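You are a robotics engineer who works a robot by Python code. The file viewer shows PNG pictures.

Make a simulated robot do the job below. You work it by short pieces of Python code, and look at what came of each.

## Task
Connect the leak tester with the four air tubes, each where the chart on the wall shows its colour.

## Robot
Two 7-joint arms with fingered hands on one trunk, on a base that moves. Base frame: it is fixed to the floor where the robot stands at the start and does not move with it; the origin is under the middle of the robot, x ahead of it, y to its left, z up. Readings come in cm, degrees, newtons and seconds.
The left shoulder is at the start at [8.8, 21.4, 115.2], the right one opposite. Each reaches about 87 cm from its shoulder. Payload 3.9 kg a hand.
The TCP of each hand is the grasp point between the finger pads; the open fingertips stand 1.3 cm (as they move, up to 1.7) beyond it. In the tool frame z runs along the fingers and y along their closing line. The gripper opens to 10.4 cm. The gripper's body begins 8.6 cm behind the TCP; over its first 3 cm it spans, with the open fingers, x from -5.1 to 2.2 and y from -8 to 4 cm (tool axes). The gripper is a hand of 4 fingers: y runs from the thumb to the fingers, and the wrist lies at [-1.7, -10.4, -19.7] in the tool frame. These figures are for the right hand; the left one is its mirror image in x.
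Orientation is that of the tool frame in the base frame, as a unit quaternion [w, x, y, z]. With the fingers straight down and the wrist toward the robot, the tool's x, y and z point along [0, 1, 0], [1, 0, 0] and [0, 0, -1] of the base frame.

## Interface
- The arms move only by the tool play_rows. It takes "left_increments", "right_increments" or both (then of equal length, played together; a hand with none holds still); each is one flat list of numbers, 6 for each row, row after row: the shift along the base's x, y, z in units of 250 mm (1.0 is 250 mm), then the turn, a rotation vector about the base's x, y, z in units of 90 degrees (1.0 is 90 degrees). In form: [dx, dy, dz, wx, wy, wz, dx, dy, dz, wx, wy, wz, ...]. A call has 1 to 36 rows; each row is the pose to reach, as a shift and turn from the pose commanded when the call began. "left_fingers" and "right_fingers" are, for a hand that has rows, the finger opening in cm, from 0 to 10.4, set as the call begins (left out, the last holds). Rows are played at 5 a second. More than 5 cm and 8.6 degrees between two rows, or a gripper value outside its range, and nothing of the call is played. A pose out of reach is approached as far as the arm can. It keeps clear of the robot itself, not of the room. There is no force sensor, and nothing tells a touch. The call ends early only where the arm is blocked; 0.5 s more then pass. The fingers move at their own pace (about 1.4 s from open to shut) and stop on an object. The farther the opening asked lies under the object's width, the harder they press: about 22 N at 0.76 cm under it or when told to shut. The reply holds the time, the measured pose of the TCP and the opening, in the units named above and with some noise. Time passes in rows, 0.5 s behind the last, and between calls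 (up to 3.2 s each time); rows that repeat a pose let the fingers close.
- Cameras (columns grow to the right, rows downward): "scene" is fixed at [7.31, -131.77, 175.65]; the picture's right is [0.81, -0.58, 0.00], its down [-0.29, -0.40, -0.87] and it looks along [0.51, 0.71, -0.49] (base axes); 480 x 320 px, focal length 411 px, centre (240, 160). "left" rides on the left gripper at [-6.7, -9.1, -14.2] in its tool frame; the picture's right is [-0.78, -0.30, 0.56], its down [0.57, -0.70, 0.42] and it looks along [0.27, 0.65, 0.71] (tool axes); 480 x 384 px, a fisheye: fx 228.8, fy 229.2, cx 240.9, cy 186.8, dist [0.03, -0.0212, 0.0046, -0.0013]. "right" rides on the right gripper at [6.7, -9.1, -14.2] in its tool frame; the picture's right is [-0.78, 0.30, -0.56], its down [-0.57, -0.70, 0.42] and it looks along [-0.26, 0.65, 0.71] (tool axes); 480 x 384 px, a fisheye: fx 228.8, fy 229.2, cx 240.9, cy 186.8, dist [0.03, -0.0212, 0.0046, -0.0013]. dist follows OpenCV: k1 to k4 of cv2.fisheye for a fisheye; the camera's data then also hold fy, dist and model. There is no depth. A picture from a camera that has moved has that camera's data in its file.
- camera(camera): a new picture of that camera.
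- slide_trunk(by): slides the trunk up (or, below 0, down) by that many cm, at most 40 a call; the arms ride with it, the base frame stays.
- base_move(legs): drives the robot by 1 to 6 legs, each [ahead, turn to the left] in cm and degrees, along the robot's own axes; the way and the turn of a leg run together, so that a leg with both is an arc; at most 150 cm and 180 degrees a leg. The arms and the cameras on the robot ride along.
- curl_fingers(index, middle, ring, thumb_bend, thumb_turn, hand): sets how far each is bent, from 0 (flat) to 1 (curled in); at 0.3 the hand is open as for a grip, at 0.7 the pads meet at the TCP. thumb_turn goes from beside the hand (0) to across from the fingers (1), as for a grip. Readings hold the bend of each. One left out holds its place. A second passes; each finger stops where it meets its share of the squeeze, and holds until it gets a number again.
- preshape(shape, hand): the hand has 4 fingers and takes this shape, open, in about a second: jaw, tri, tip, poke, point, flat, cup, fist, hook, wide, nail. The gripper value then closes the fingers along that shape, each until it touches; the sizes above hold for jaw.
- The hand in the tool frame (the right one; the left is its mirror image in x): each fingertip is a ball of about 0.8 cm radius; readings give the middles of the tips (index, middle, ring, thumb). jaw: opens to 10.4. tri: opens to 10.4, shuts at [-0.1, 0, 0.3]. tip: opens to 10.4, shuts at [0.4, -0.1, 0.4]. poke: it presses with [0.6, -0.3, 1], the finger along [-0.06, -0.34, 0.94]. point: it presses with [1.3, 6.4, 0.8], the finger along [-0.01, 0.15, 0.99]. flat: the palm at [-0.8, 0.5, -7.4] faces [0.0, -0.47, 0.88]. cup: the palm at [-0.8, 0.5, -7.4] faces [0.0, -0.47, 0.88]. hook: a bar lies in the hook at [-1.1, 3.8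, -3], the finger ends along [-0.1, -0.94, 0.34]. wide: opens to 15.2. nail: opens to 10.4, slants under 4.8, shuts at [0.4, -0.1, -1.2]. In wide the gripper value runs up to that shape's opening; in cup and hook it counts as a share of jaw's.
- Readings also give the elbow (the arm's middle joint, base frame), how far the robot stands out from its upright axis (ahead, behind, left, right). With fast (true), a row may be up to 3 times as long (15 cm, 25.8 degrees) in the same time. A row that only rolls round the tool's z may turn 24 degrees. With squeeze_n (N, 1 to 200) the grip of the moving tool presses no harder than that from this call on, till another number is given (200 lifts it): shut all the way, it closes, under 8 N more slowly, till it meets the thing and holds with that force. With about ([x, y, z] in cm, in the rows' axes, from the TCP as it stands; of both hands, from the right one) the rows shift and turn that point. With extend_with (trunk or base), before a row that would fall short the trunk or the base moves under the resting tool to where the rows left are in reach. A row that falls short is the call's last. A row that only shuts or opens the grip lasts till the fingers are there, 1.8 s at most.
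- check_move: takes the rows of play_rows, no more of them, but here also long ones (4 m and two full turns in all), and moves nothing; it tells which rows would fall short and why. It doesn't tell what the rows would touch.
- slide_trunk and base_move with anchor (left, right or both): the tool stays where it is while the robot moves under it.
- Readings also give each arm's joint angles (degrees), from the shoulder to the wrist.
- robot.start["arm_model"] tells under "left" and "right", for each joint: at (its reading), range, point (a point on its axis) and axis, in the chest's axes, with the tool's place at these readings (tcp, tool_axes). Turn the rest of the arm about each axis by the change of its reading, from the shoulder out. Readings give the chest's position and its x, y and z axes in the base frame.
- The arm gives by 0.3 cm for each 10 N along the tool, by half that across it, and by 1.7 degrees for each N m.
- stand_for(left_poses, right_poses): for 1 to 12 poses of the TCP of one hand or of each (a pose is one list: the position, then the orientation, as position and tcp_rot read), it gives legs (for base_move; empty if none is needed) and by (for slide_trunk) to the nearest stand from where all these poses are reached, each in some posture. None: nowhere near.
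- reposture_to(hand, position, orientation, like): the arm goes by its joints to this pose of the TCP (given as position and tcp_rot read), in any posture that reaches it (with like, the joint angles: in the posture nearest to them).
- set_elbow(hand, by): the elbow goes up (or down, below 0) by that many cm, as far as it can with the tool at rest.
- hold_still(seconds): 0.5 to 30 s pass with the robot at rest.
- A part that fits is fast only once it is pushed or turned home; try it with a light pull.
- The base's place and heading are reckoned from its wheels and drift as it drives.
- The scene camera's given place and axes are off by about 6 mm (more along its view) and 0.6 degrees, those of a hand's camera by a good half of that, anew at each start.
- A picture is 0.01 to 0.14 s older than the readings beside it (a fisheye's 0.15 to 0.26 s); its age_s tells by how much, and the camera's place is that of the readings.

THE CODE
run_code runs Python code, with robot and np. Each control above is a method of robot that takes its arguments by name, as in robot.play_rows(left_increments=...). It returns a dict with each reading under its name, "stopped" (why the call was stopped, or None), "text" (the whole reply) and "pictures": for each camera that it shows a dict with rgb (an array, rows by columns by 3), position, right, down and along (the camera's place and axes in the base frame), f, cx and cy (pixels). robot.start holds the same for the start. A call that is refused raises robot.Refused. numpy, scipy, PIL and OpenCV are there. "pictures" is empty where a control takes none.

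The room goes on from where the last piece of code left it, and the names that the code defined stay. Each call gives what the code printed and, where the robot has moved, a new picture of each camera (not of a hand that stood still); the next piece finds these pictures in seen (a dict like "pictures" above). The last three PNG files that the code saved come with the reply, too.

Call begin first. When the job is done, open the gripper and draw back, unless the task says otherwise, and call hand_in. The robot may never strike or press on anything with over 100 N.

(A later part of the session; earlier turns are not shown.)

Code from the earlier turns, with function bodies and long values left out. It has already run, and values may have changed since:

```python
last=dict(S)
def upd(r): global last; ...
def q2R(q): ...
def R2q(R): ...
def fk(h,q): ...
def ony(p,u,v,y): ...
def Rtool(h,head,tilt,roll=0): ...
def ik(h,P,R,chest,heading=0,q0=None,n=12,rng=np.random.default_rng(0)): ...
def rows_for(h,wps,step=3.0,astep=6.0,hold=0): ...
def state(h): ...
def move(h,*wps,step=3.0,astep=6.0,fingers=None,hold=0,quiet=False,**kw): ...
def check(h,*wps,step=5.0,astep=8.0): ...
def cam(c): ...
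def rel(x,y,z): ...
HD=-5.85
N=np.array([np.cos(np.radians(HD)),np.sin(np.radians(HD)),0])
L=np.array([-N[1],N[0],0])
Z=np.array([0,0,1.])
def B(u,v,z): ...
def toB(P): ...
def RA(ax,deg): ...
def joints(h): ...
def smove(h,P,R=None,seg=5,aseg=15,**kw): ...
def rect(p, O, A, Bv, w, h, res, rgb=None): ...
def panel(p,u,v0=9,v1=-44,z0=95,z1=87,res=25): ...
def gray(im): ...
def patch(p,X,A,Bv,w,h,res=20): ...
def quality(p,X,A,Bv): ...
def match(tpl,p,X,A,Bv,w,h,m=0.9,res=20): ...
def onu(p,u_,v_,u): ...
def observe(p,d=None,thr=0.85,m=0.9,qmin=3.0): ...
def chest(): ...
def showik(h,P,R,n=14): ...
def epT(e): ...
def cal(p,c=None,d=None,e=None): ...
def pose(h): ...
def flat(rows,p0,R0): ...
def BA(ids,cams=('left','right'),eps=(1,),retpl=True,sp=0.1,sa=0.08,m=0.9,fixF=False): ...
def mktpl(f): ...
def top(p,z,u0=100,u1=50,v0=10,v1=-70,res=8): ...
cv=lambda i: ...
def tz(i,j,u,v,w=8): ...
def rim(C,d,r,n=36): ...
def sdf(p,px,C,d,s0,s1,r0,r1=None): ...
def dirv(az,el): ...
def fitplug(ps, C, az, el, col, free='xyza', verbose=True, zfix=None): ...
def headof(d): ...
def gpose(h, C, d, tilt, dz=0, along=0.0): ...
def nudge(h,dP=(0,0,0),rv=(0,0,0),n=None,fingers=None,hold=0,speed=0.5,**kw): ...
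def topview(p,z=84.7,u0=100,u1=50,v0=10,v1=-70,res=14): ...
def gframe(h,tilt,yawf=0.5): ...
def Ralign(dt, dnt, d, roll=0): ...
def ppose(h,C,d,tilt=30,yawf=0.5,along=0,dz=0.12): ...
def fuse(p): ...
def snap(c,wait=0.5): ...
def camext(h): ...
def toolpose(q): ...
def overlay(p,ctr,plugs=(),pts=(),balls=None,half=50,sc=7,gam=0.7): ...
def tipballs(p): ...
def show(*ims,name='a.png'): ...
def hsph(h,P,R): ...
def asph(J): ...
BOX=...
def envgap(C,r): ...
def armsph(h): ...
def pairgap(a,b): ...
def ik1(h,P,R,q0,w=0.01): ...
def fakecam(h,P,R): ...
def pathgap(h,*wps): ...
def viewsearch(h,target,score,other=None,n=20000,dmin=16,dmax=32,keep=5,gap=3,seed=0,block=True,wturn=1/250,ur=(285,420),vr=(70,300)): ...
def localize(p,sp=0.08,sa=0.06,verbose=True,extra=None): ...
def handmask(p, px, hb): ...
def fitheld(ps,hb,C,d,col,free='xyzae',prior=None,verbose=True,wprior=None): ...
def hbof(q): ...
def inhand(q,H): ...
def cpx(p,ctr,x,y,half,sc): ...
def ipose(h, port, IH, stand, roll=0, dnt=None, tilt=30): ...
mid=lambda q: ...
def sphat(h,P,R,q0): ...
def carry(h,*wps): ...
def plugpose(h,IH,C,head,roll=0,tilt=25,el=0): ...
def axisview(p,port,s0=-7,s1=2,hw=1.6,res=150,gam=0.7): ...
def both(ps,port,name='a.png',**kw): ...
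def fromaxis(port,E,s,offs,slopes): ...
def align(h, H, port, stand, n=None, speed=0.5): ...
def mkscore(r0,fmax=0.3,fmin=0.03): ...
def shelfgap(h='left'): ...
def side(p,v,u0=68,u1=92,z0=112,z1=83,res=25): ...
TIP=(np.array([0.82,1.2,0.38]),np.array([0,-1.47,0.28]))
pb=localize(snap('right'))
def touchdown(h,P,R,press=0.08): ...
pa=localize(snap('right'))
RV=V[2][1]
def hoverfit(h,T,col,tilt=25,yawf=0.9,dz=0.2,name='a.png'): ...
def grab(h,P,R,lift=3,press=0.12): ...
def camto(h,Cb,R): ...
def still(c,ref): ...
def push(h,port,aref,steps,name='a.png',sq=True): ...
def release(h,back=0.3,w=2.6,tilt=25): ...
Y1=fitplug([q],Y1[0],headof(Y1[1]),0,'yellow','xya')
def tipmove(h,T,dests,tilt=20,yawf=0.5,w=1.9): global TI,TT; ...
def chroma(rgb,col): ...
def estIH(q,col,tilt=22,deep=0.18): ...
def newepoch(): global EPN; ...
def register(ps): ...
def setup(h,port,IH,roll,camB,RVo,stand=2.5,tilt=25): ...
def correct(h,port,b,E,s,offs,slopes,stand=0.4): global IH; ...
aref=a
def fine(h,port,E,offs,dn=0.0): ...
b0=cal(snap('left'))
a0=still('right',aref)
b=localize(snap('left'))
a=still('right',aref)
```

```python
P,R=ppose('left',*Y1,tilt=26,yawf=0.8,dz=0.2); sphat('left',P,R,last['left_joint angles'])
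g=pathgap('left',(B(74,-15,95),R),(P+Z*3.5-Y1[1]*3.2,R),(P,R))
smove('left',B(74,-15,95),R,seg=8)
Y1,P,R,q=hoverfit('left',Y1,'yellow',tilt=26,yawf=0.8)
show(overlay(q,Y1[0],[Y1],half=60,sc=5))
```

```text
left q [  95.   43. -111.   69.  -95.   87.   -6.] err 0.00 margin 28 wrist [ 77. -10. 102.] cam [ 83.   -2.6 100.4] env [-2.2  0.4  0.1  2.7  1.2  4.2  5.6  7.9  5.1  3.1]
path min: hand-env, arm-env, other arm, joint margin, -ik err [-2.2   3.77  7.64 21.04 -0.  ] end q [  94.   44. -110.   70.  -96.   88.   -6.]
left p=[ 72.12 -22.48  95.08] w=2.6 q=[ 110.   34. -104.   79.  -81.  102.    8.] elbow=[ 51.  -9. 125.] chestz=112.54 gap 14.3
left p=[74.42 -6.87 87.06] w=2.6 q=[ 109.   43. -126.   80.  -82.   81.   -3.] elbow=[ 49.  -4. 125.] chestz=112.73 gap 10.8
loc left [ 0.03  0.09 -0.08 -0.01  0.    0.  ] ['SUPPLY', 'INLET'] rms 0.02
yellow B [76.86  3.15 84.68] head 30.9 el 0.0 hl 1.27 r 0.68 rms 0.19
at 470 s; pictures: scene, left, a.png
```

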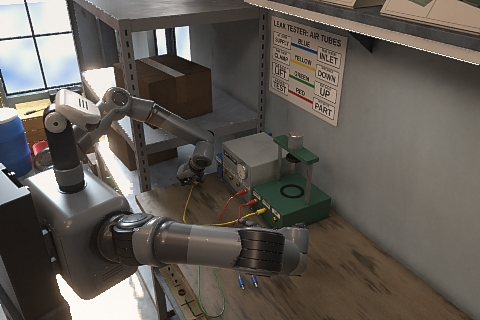

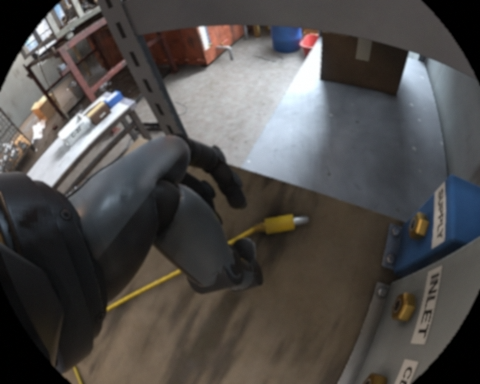

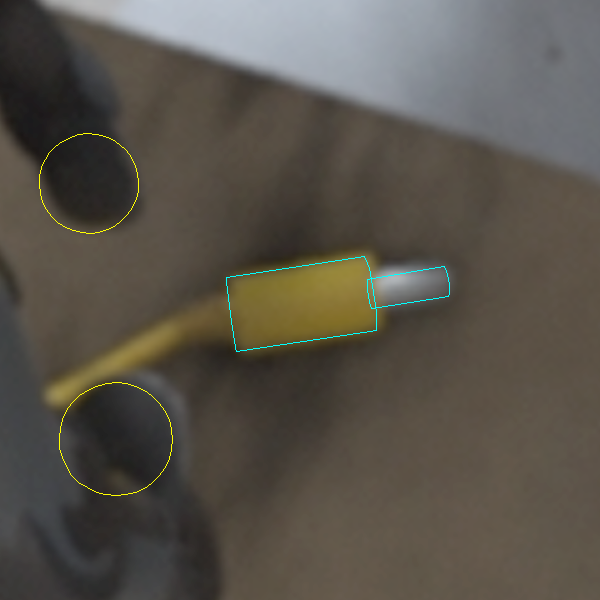

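```python
q2=grab('left',P,R)
if last['left_gripper_width']<0.4: raise RuntimeError('no plug')
IHY=(np.array([-0.5,-0.3,-0.9]),np.array([-0.875,-0.345,0.34])); IHY=(IHY[0],IHY[1]/np.linalg.norm(IHY[1]))
tp,tR=toolpose(q2)
show(overlay(q2,tp+tR@IHY[0],[(tp+tR@IHY[0],tR@IHY[1])],half=40,sc=8),name='b.png')
BOX=np.vstack([BOX,[[78,88,-33,-16,84,89.7]]])
for v,z in ((-27,98),(-30,99)):
    Pv=camto('right',B(84.5,v,z),RV); o_=sphat('right',Pv,RV,last['right_joint angles'])
    Pi,Ri=ipose('left','CLAMP',IHY,2.5,-10,tilt=25); l_=sphat('left',Pi,Ri,last['left_joint angles']); print(pairgap(o_,l_))
```

```text
left p=[76.91 -4.61 86.15] w=2.6 q=[ 114.   35. -141.   73.  -69.   72.  -10.] elbow=[ 50.  -8. 126.] chestz=112.47 gap 13.4
left p=[77.09 -4.73 84.71] w=2.6 q=[ 110.   36. -138.   71.  -73.   72.   -8.] elbow=[ 51.  -7. 125.] chestz=112.7 gap 12.5
down [ 0.04  0.1  -0.04] [array([75.77,  5.03, 84.72]), array([78.14,  1.42, 84.93])]
w 0.82 [array([76.38,  4.19, 84.8 ]), array([77.6 ,  1.9 , 84.81])]
w 0.78 [-0.78  0.94 -1.17  0.04 -1.53 -1.23]
right q [  83.   53. -106.   94.    4.   41.  -95.] err 0.00 margin 41 wrist [ 79. -35. 101.] cam [ 84.5 -27.   98. ] env [5.  3.6 4.6 2.1 5.7 4.6 2.1 3.8 5.5 3.7]
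left q [ 103.   43. -111.   72.  -87.   77.  -30.] err 0.00 margin 36 wrist [ 77. -14. 108.] cam [ 86.  -10.6 105.4] env [1.8 4.3 4.5 7.2 4.3 4.5 5.9 5.3 7.1 2.9]
3.270566974103591
right q [  83.   59. -107.   98.    3.   42.  -95.] err 0.00 margin 40 wrist [ 79. -38. 102.] cam [ 84.5 -30.   99. ] env [5.4 3.8 4.9 2.4 6.5 5.5 3.  4.8 7.2 4.6]
left q [ 103.   43. -111.   72.  -87.   77.  -30.] err 0.00 margin 36 wrist [ 77. -14. 108.] cam [ 86.  -10.6 105.4] env [1.8 4.3 4.5 7.2 4.3 4.5 5.9 5.3 7.1 2.9]
4.608267425234185
at 481 s; pictures: scene, left, a.png, b.png
```

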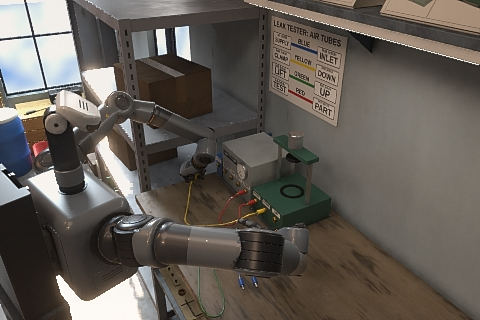

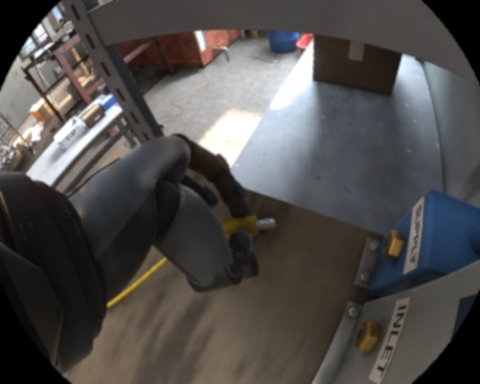

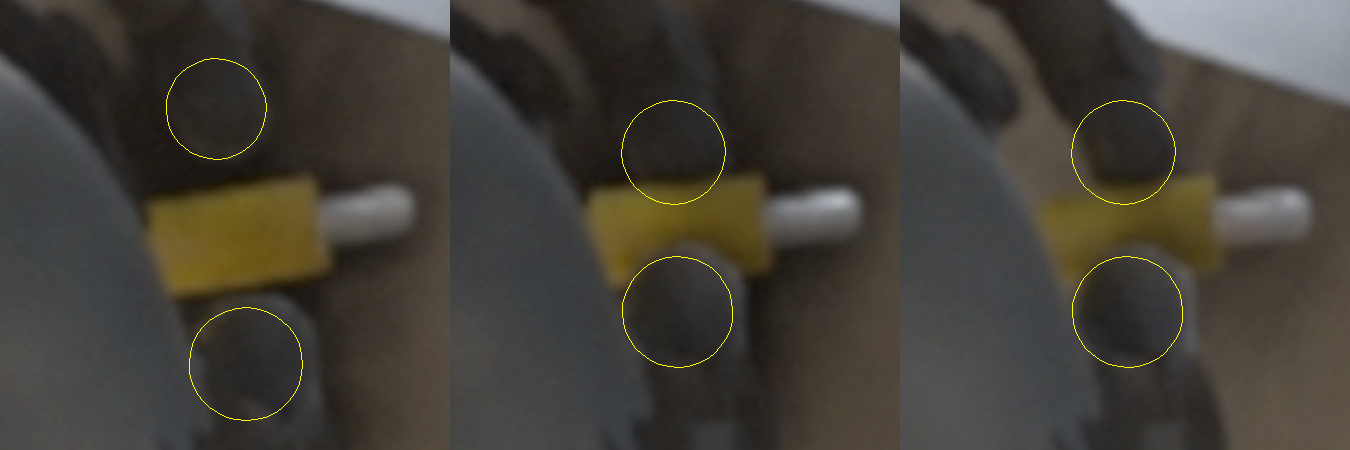

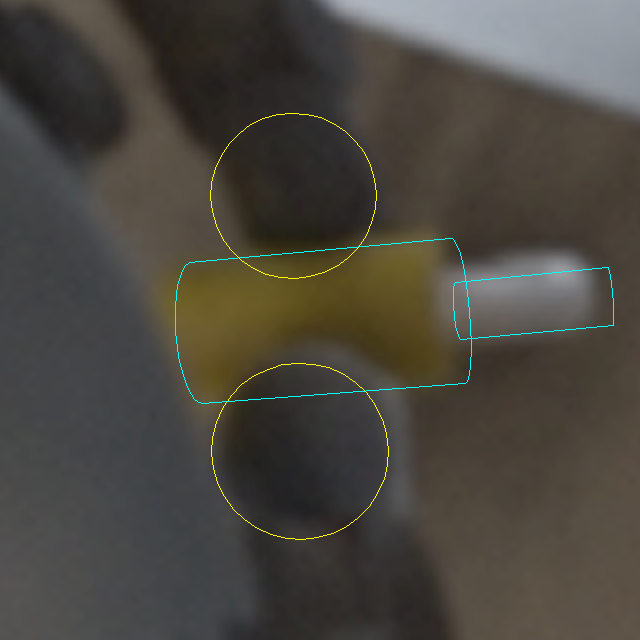

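```python
IH=(IHY[0]-IHY[1]*0.2,IHY[1])
carry('left',plugpose('left',IH,B(77,-4,90),5,-10))
smove('right',camto('right',B(83.5,-50,100),RV),RV)
a,b,E=setup('left','CLAMP',IH,-18,B(84.5,-28,99),RV); aref=a
```

```text
left p=[ 76.2  -11.96  89.04] w=0.84 q=[ 114.   47. -126.   84.  -78.   70.  -24.] elbow=[ 48.  -3. 128.] chestz=112.5 gap 11.0
right p=[ 66.66 -44.55  96.03] w=2.33 q=[  87.   90. -120.  110.   -4.   60. -104.] elbow=[ 47. -83. 120.] chestz=112.5 gap 67.4
left p=[ 80.89 -15.12  87.75] w=0.76 q=[ 107.   43. -121.   72.  -72.   68.  -36.] elbow=[ 49.  -4. 124.] chestz=112.5 gap 10.6
path min: hand-env, arm-env, other arm, joint margin, -ik err [ 2.4   6.92  4.65 35.6  -0.  ] end q [ 72.  55. -92.  93. -13.  44. -83.]
right p=[ 69.98 -22.75  95.01] w=2.33 q=[  88.   56. -112.   98.   10.   41.  -99.] elbow=[ 59. -70. 117.] chestz=112.32 gap 45.4
loc right [-0.   -0.19 -0.15  0.01 -0.01  0.01] ['TEST'] rms 0.01
loc left [ 0.03  0.09 -0.01 -0.    0.    0.  ] ['logo'] rms 0.00
at 490 s; pictures: scene, right, left, a.png
```

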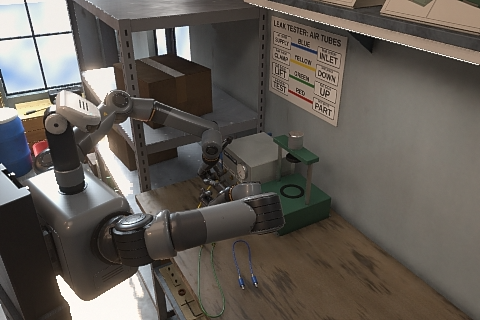

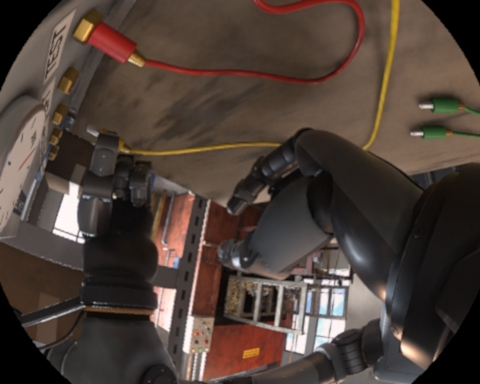

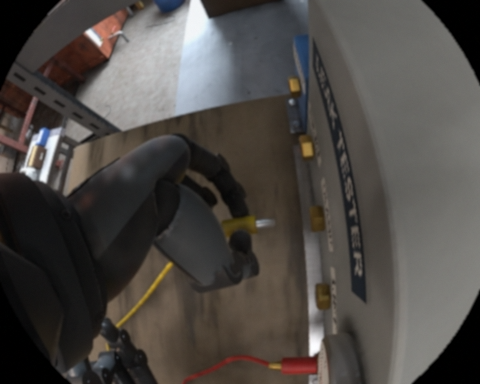

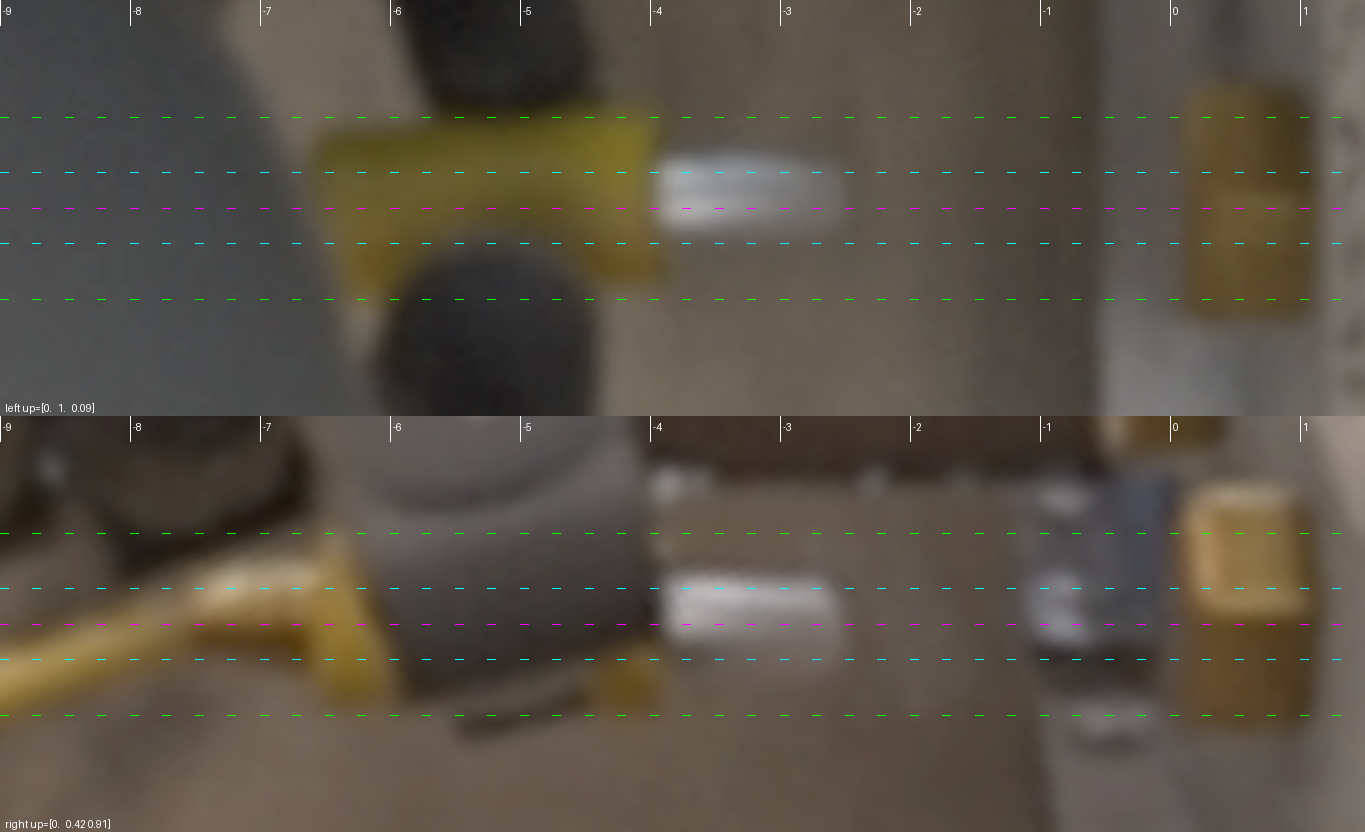

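```python
a,b,E=correct('left','CLAMP',b,E,-2.5,[0.07,-0.17],[0.05,-0.038],stand=0.7)
```

```text
tip off v,z [ 0.09 -0.23] dir deg [ 3.24 -3.92]
in hand c [-0.32 -0.27 -0.91] d [-0.88 -0.27  0.39] | vs tips: along 0.01 lateral -0.01 deep(out) 0.36 yaw -1.0
left p=[ 82.7  -15.34  88.08] w=0.79 q=[ 107.   43. -120.   72.  -75.   63.  -37.] elbow=[ 49.  -4. 124.] chestz=112.32
at 492 s; pictures: scene, left, a.png
```

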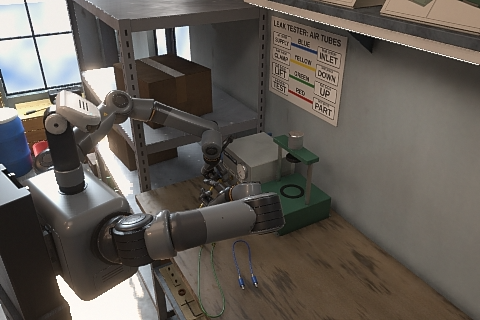

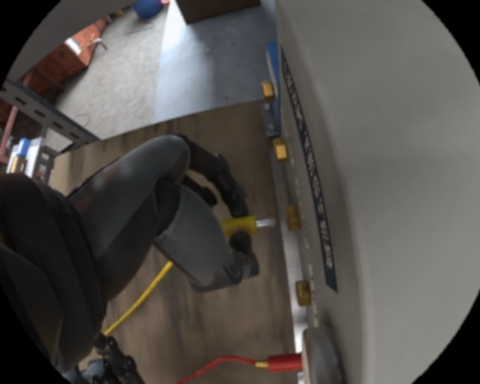

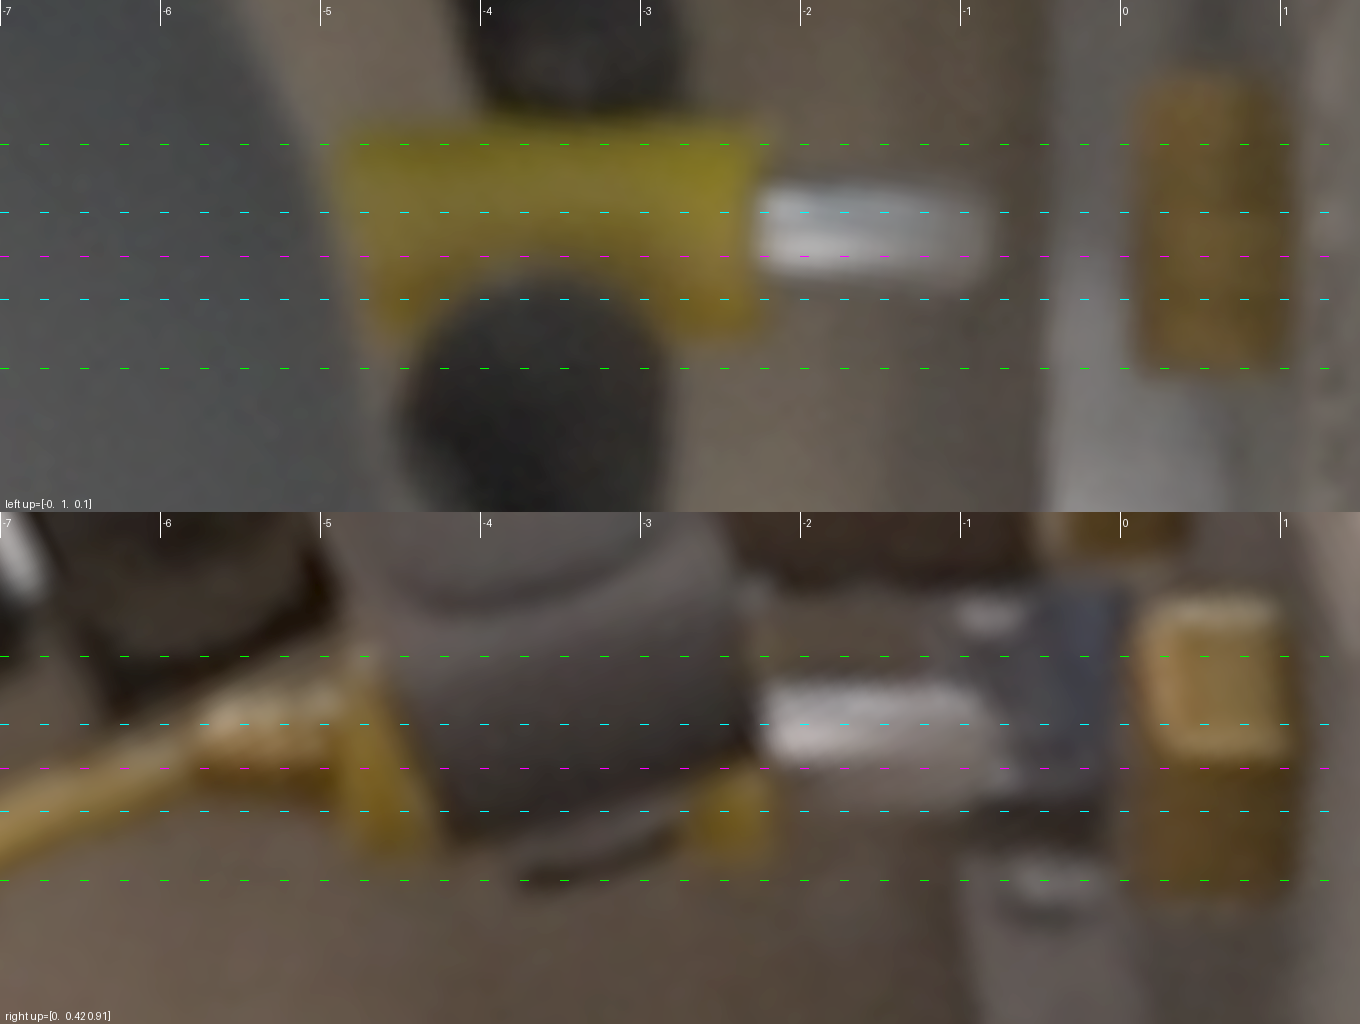

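```python
nudge('left',N*0.5+L*0.04-Z*0.03,speed=0.15)
nudge('left',N*0.75,speed=0.12)
b0=cal(snap('left')); a0=still('right',aref); print(toB(toolpose(b0)[0]),last['left_gripper_width'])
both([b0,a0],'CLAMP',s0=-6,s1=1.5,res=110,hw=1.3,name='b.png')
```

```text
[85.03 -6.68 87.91] 0.8
at 495 s; pictures: scene, left, b.png
```

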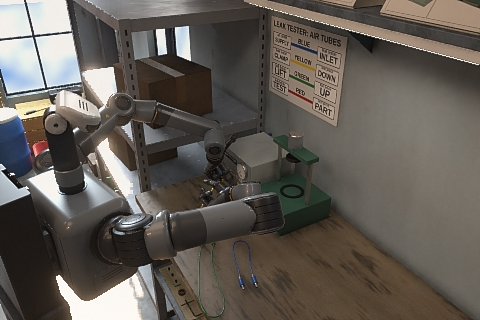

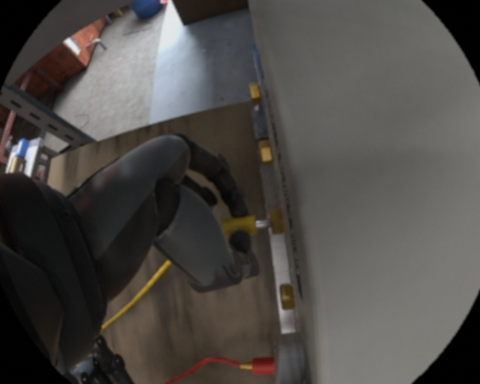

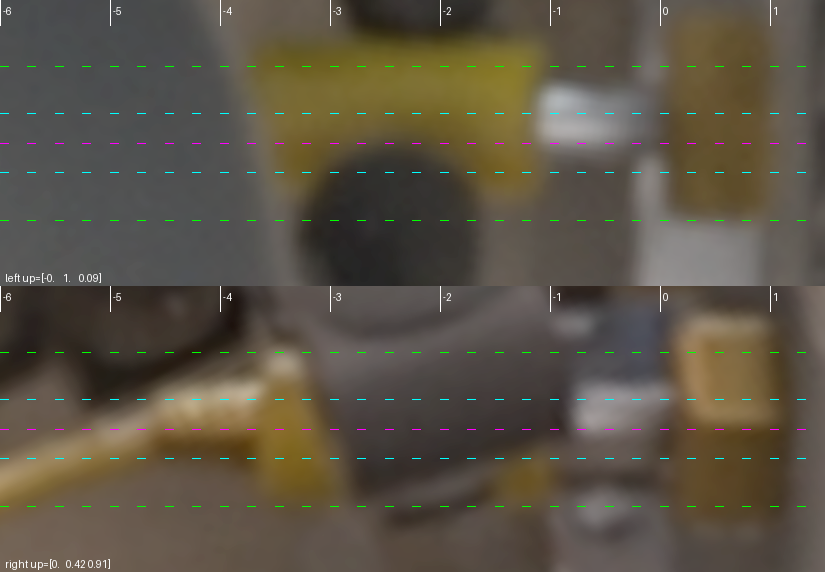

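```python
a,b=push('left','CLAMP',aref,[0.5,0.45,0.35,0.25])
show(side(a,-9,u0=76,u1=92,z0=106,z1=85,res=30),name='b.png')
```

```text
0.50 [85.63 -6.82 87.88] 0.72 [-0.78  0.94 -1.17  0.12 -1.33 -1.38]
0.45 [85.78 -6.81 87.84] 0.73 [-0.78  0.94 -1.17  0.12 -1.33 -1.38]
0.35 [85.98 -6.82 87.9 ] 0.75 [-0.79  0.89 -1.29  0.12 -1.33 -1.38]
0.25 [86.28 -6.75 87.86] 0.77 [-0.79  0.89 -1.29  0.12 -1.33 -1.38]
at 502 s; pictures: scene, left, a.png, b.png
```

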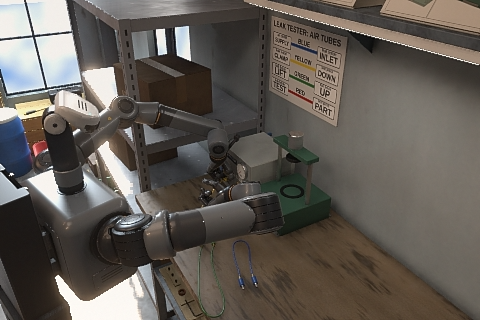

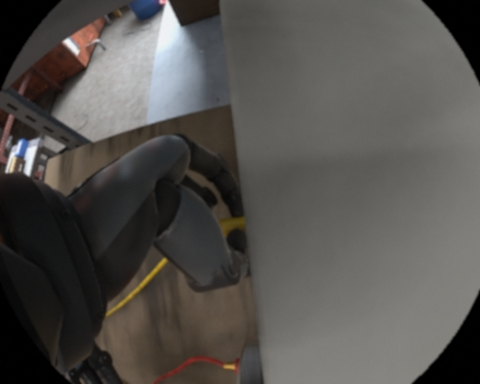

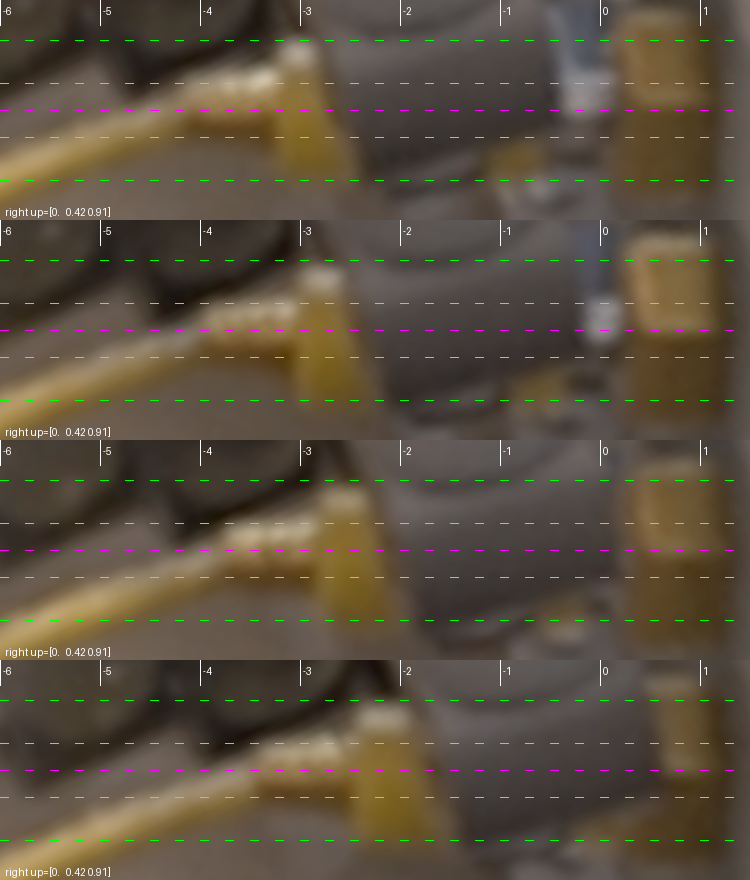

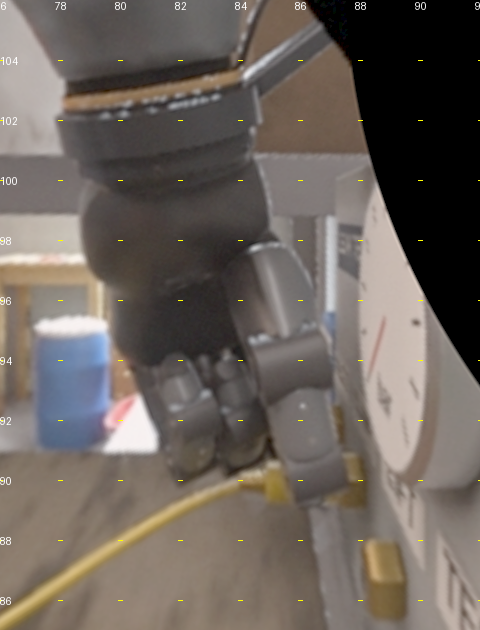

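```python
a,b=push('left','CLAMP',aref,[0.22,-0.72,-0.3],sq=False)
nudge('left',N*0.25,speed=0.2); nudge('left',fingers=2.6,n=5)
up=-pose('left')[1]@gframe('left',25,1)[1]
nudge('left',up*2.5-N*1.2,speed=0.6); nudge('left',Z*1.5-N*2.5+L*2,speed=1)
b=localize(snap('left')); a=still('right',aref)
E=both([b,a],'CLAMP',s0=-6,s1=1.5,res=110,hw=1.3,name='b.png')
```

```text
0.22 [86.28 -6.77 87.86] 0.76 [-0.79  0.89 -1.29  0.03 -1.32 -1.32]
-0.72 [86.29 -6.88 87.93] 0.75 [-0.81  0.9  -1.23 -0.15 -1.39 -1.34]
-0.30 [86.06 -6.79 87.94] 0.77 [-0.77  0.82 -1.23 -0.13 -1.53 -1.42]
loc left [-0.03  0.03  0.01 -0.   -0.    0.  ] ['logo'] rms 0.00
at 512 s; pictures: scene, left, a.png, b.png
```

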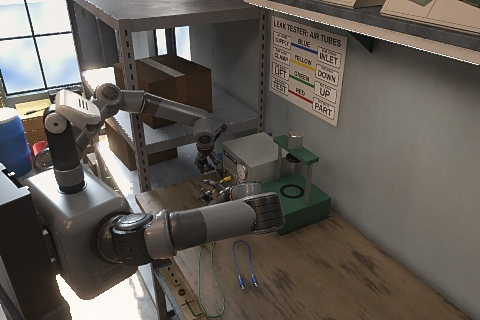

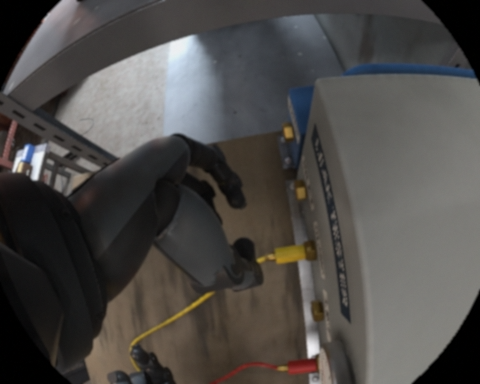

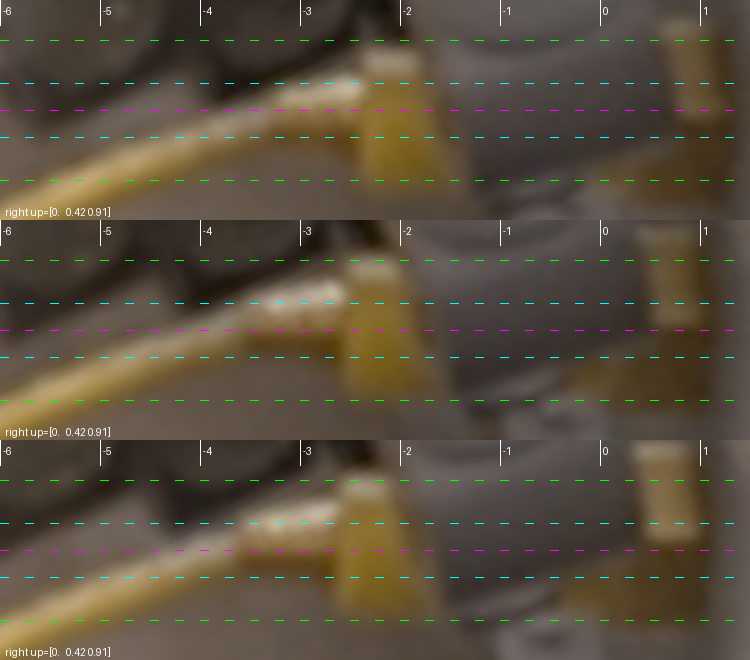

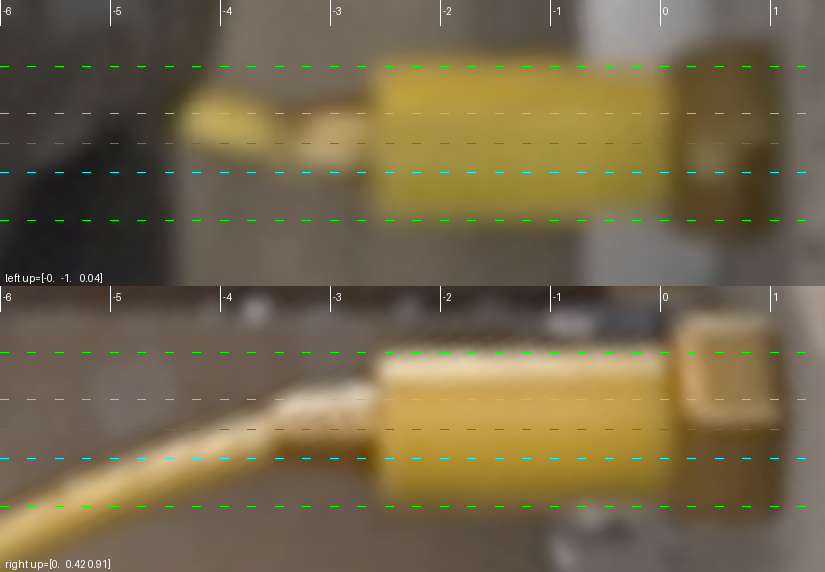

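```python
smove('right',B(69,-45,100),RV,seg=12)
g=pathgap('right',(B(74,-76,104),RV)); 
smove('right',B(74,-76,104),RV,seg=12)
smove('left',B(74,-6,100),Rtool('left',HD-10,20),seg=8)
upd(robot.preshape(shape='tip',hand='left'))
smove('left',B(67,-14,104),Rtool('left',HD-70,5),seg=8,fingers=1.9)
pa=localize(snap('left'))
smove('left',B(68,-40,98),Rtool('left',HD-100,10),seg=8)
pb=localize(snap('left'))
show(topview(pa,z=84.4,u0=90,u1=50,v0=8,v1=-42,res=16),topview(pb,z=84.4,u0=90,u1=50,v0=-30,v1=-70,res=16))
```

```text
right p=[ 64.   -51.63 100.1 ] w=2.33 q=[  89.  105. -120.  112.  -11.   71. -101.] elbow=[ 41. -86. 122.] chestz=112.59 gap 67.4
path min: hand-env, arm-env, other arm, joint margin, -ik err [ 9.76 17.92 34.49  0.   -2.41] end q [  99.  102. -147.   60.   -9.  115. -126.]
!! short 3.4696221446882216 0.33845965038781006 time_s: 520.7
left_position: [81.76, -12.92, 91.7]
left_tcp_rot: [0.161, -0.121, 0.963, -0.181]
left_gripper_width: 2.67
left_shape: nail
left_bend: [0.71, 0.93, 0.95, 0.5, 1.0]
left_fingertips: [[-0.9, 1.92, -1.21], [1.06, -0.32, -4.6], [2.98, -0.7, -5.42], [-0.1, -2.22, -1.33]]
left_joint angles: [110.5, 49.7, -120.6, 75.8, -75.1, 65.3, -39.9]
left_elbow: [46.99, -1.95, 126.3]
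right_position: [65.61, -79.93, 103.5]
right_tcp_rot: [0.747, -0.638, 0.055, 0.178]
right_gripper_width: 2.33
right_sh
Traceback (most recent call last):
  File "code93", line 4, in <module>
    smove('right',B(74,-76,104),RV,seg=12)
    ~~~~~^^^^^^^^^^^^^^^^^^^^^^^^^^^^^^^^^
  File "code14", line 10, in smove
    r=move(h,(p0+(P-p0)*i/n,Rot.from_rotvec(rv*i/n).as_matrix()@R0),quiet=True,**kw); kw.pop('fingers',None)
  File "code6", line 31, in move
    print('!! short',e,ea,r['text'][:500]); raise RuntimeError('move fell short')
                                            ^^^^^^^^^^^^^^^^^^^^^^^^^^^^^^^^^^^^^
RuntimeError: move fell short
at 521 s; pictures: scene, right
```

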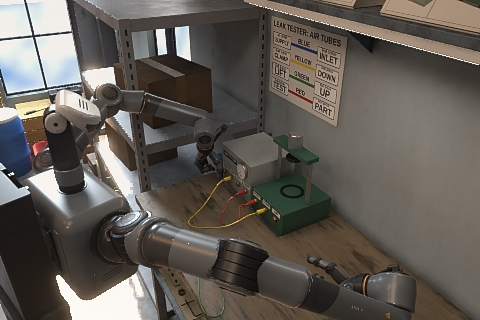

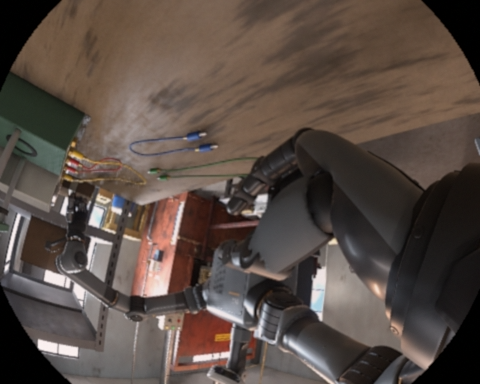

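```python
print(state('right'))
g=pathgap('right',(B(76,-76,105),Rtool('right',HD+70,5)))
smove('right',B(76,-76,105),Rtool('right',HD+70,5),seg=12,aseg=25)
smove('left',B(74,-6,100),Rtool('left',HD-10,20),seg=8)
upd(robot.preshape(shape='tip',hand='left'))
smove('left',B(69,-14,104),Rtool('left',HD-60,5),seg=8,fingers=1.9)
pa=localize(snap('left'))
smove('left',B(68,-42,97),Rtool('left',HD-100,10),seg=8)
pb=localize(snap('left'))
show(topview(pa,z=84.4,u0=90,u1=50,v0=8,v1=-42,res=16),topview(pb,z=84.4,u0=90,u1=50,v0=-30,v1=-70,res=16))
```

```text
right p=[ 65.73 -79.72 103.5 ] w=2.33 q=[ 100.  102. -146.   62.   -9.  115. -124.] elbow=[ 42. -86. 122.] chestz=112.62
path min: hand-env, arm-env, other arm, joint margin, -ik err [13.7  23.75 44.14  1.71 -0.01] end q [  91.  140.  -89.  113.  -87.   60. -148.]
right p=[ 67.65 -83.34 105.03] w=2.33 q=[ 112.  142. -102.  114.  -96.   69. -149.] elbow=[ 24. -87. 117.] chestz=112.61 gap 67.2
left p=[ 73.04 -13.41  99.99] w=2.67 q=[ 138.   56. -133.  107.  -91.   65.  -42.] elbow=[ 40.  -3. 136.] chestz=112.51 gap 16.1
left p=[ 67.31 -20.96 104.17] w=1.77 q=[ 137.   71. -119.  117.  -90.   60.  -94.] elbow=[ 36.   2. 135.] chestz=112.54 gap 17.2
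loc left [-0.02 -0.1   0.03  0.02  0.02  0.  ] ['INLET', 'LIFT', 'TEST', 'PART', 'DOWN', 'UP', 'logo', 'gauge', 'ring'] rms 0.09
left p=[ 63.49 -48.87  96.84] w=1.74 q=[ 128.   33. -104.  105.  -92.   40.  -96.] elbow=[ 47. -13. 133.] chestz=112.67 gap 19.2
loc left [0. 0. 0. 0. 0. 0.] [] rms -1.00
at 542 s; pictures: scene, right, left, a.png
```

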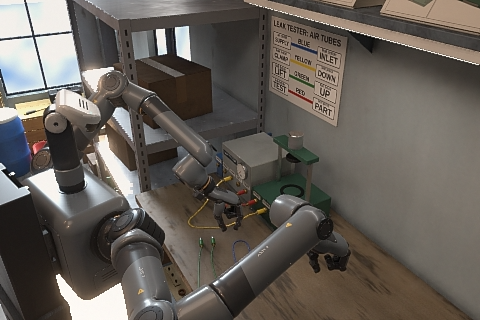

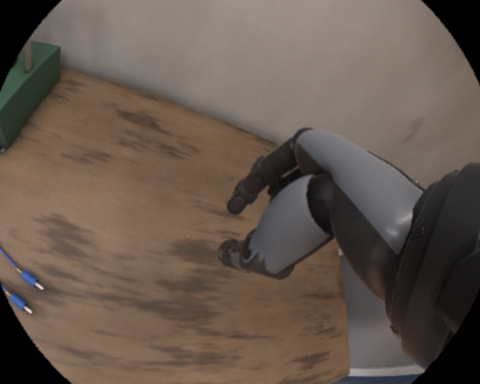

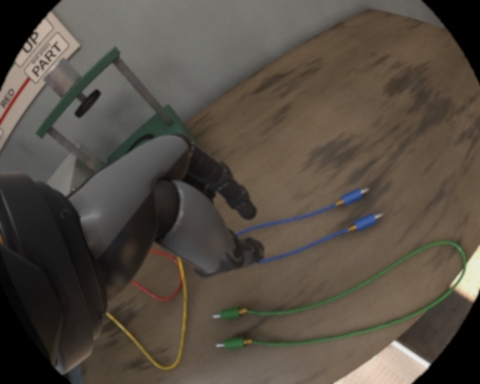

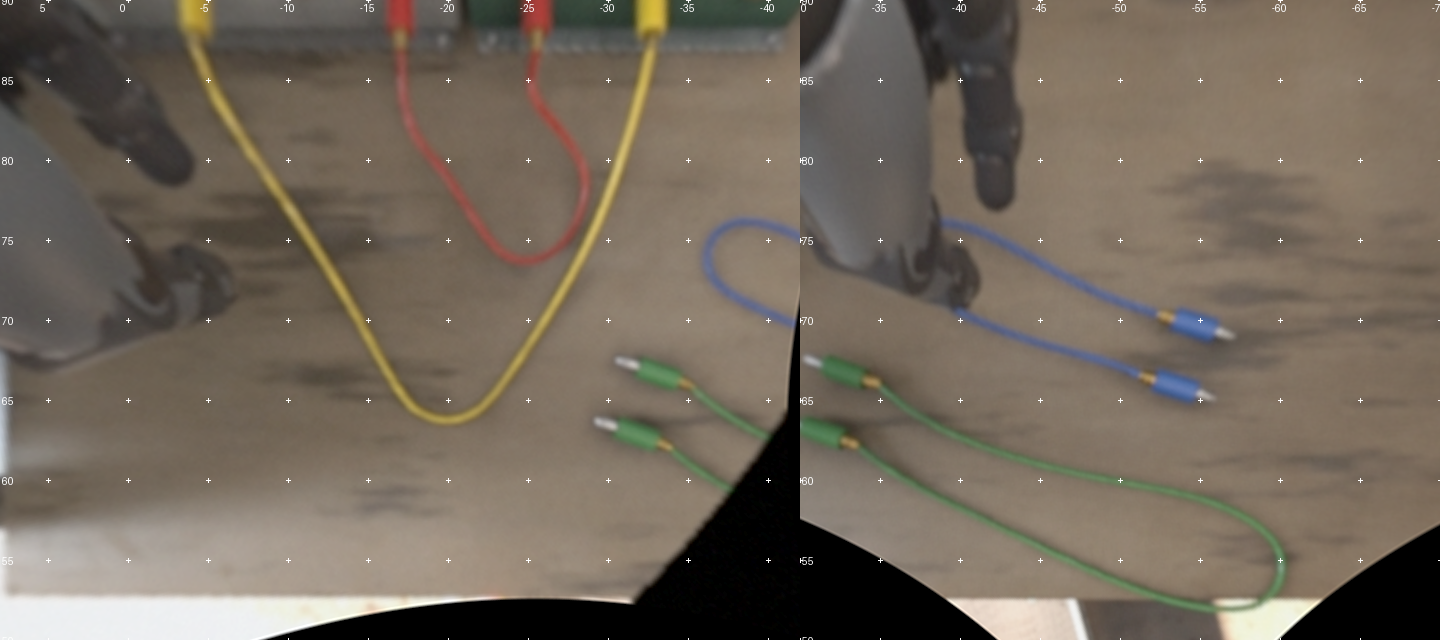

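```python
TI,TT=TIP
Bn=fitplug([pb],B(65.9,-53.6,84.68),HD-106,0,'blue','xya'); Bf=fitplug([pb],B(69.7,-54.6,84.68),HD-106,0,'blue','xya')
Bn,P,R,q=hoverfit('left',Bn,'blue',tilt=15,yawf=0.6,dz=0.3)
show(overlay(q,Bn[0],[Bn],half=60,sc=5))
dt,dnt,m=gframe('left',15,1.0); IHt=(m+dnt*0.33,dt)
g=pathgap('left',(P,R),*[plugpose('left',IHt,B(u,v,z),hd,tilt=15) for u,v,z,hd in [(66,-50,94,-80),(69,-35,97,-20),(71,-20,92,20),(71,-20,86,20)]])
```

```text
blue B [ 65.76 -53.4   84.68] head -108.1 el 0.0 hl 1.27 r 0.68 rms 0.10
blue B [ 69.51 -54.59  84.68] head -108.1 el 0.0 hl 1.27 r 0.68 rms 0.09
left p=[ 61.46 -56.61  88.85] w=1.74 q=[ 123.   14. -104.   94. -101.   38.  -79.] elbow=[ 50. -21. 129.] chestz=112.72 gap 25.7
loc left [-0.07  0.02 -0.03 -0.   -0.02 -0.02] ['DOWN', 'UP'] rms 0.06
blue B [ 65.79 -53.34  84.68] head -107.4 el 0.0 hl 1.27 r 0.68 rms 0.08
path min: hand-env, arm-env, other arm, joint margin, -ik err [-0.91 11.97 13.31 21.99 -0.  ] end q [ 111.   23. -116.   79.  -70.   91.    2.]
at 544 s; pictures: scene, left, a.png
```

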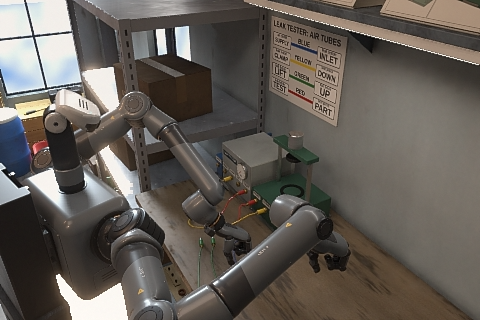

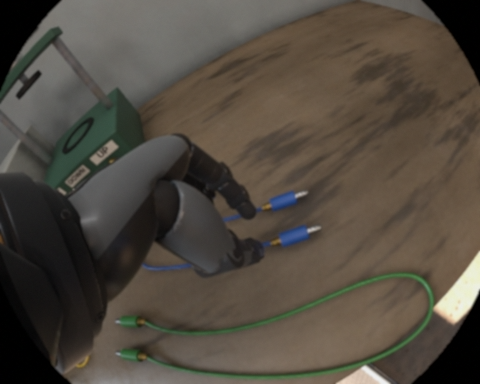

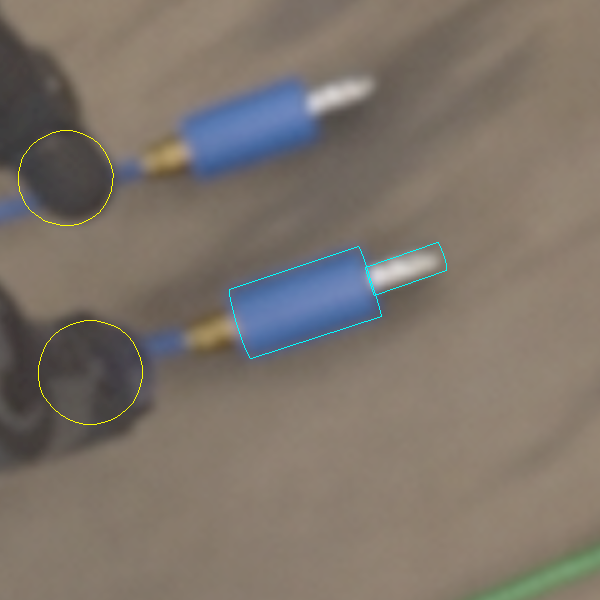

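```python
def tipgrab(h,T,tilt=15,yawf=0.6,w=1.8,press=0.15):
    global TI,TT
    TI,TT=TIP
    P,R=ppose(h,*T,tilt=tilt,yawf=yawf,dz=0.3)
    if abs(last[h+'_gripper_width']-w)>0.35: nudge(h,fingers=w,n=3)
    q=touchdown(h,P,R,press)
    nudge(h,fingers=0.0,n=6,squeeze_n=10)
    q1=localize(snap(h),verbose=False)
    nudge(h,Z*1.5,speed=0.4)
    q2=localize(snap(h),verbose=False); print('w',last[h+'_gripper_width'],q2['tips'][[0,3]].ravel())
    show(*[overlay(x,toolpose(x)[0],half=45,sc=5) for x in (q,q1,q2)],name='b.png')
    dt,dnt,m=gframe(h,tilt,1.0); return (m+dnt*0.33,dt)
def tiplay(h,IHt,dests,tilt=15):
    carry(h,*[plugpose(h,IHt,B(u,v,z),hd,tilt=tilt) for u,v,z,hd in dests])
    q=localize(snap(h),verbose=False); tp,tR=toolpose(q); u,v,z,hd=dests[-1]
    P,R=plugpose(h,IHt,B(u,v,84.75),hd,tilt=tilt)
    nudge(h,Z*(P-tp)[2],speed=0.5)
    nudge(h,fingers=2.2,n=4)
    nudge(h,Z*5,speed=1)
IHt=tipgrab('left',Bn)
if last['left_gripper_width']>0.78:
    tiplay('left',IHt,[(65,-50,93,-85),(68,-36,96,-25),(70.5,-19.5,92,15),(70.5,-19.5,86.5,15)])
    smove('left',B(66,-24,97),Rtool('left',HD-40,10),seg=10)
    pa=localize(snap('left')); show(topview(pa,z=84.4,u0=90,u1=50,v0=-5,v1=-65,res=18))
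```

```text
left p=[ 60.54 -59.24  87.71] w=1.74 q=[ 123.    8. -103.   90. -102.   40.  -76.] elbow=[ 50. -24. 127.] chestz=112.71 gap 28.3
left p=[ 60.1  -59.2   86.34] w=1.74 q=[ 122.    7. -104.   90. -104.   40.  -73.] elbow=[ 50. -24. 127.] chestz=112.71 gap 28.7
down [-0.02 -0.11  0.12] [array([ 67.48, -54.1 ,  85.05]), array([ 64.18, -52.84,  85.11])]
w 1.17 [-0.81  1.04  0.42 -0.14 -1.51  0.25]
left p=[ 59.56 -55.67  93.56] w=1.0 q=[129.  12. -96.  96. -95.  63. -53.] elbow=[ 48. -24. 131.] chestz=112.47 gap 28.6
left p=[ 63.57 -42.39  96.51] w=0.97 q=[ 129.   17. -103.   90.  -76.   88.  -21.] elbow=[ 48. -21. 132.] chestz=112.47 gap 26.1
left p=[ 67.59 -26.45  92.53] w=1.01 q=[ 120.   28. -116.   86.  -68.   92.   -4.] elbow=[ 50. -13. 129.] chestz=112.47 gap 18.4
left p=[ 67.64 -26.74  86.97] w=1.02 q=[ 115.   23. -119.   83.  -70.   87.   -1.] elbow=[ 52. -15. 126.] chestz=112.5 gap 19.2
left p=[ 63.17 -30.78  96.93] w=2.23 q=[ 132.   46. -111.  118.  -93.   71.  -47.] elbow=[ 44.  -8. 135.] chestz=112.42 gap 17.1
loc left [ 0.02 -0.03 -0.07  0.03  0.01  0.05] ['CLAMP', 'LIFT', 'TEST', 'PART', 'DOWN', 'UP', 'logo', 'ring'] rms 0.08
at 578 s; pictures: scene, left, b.png, a.png
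```

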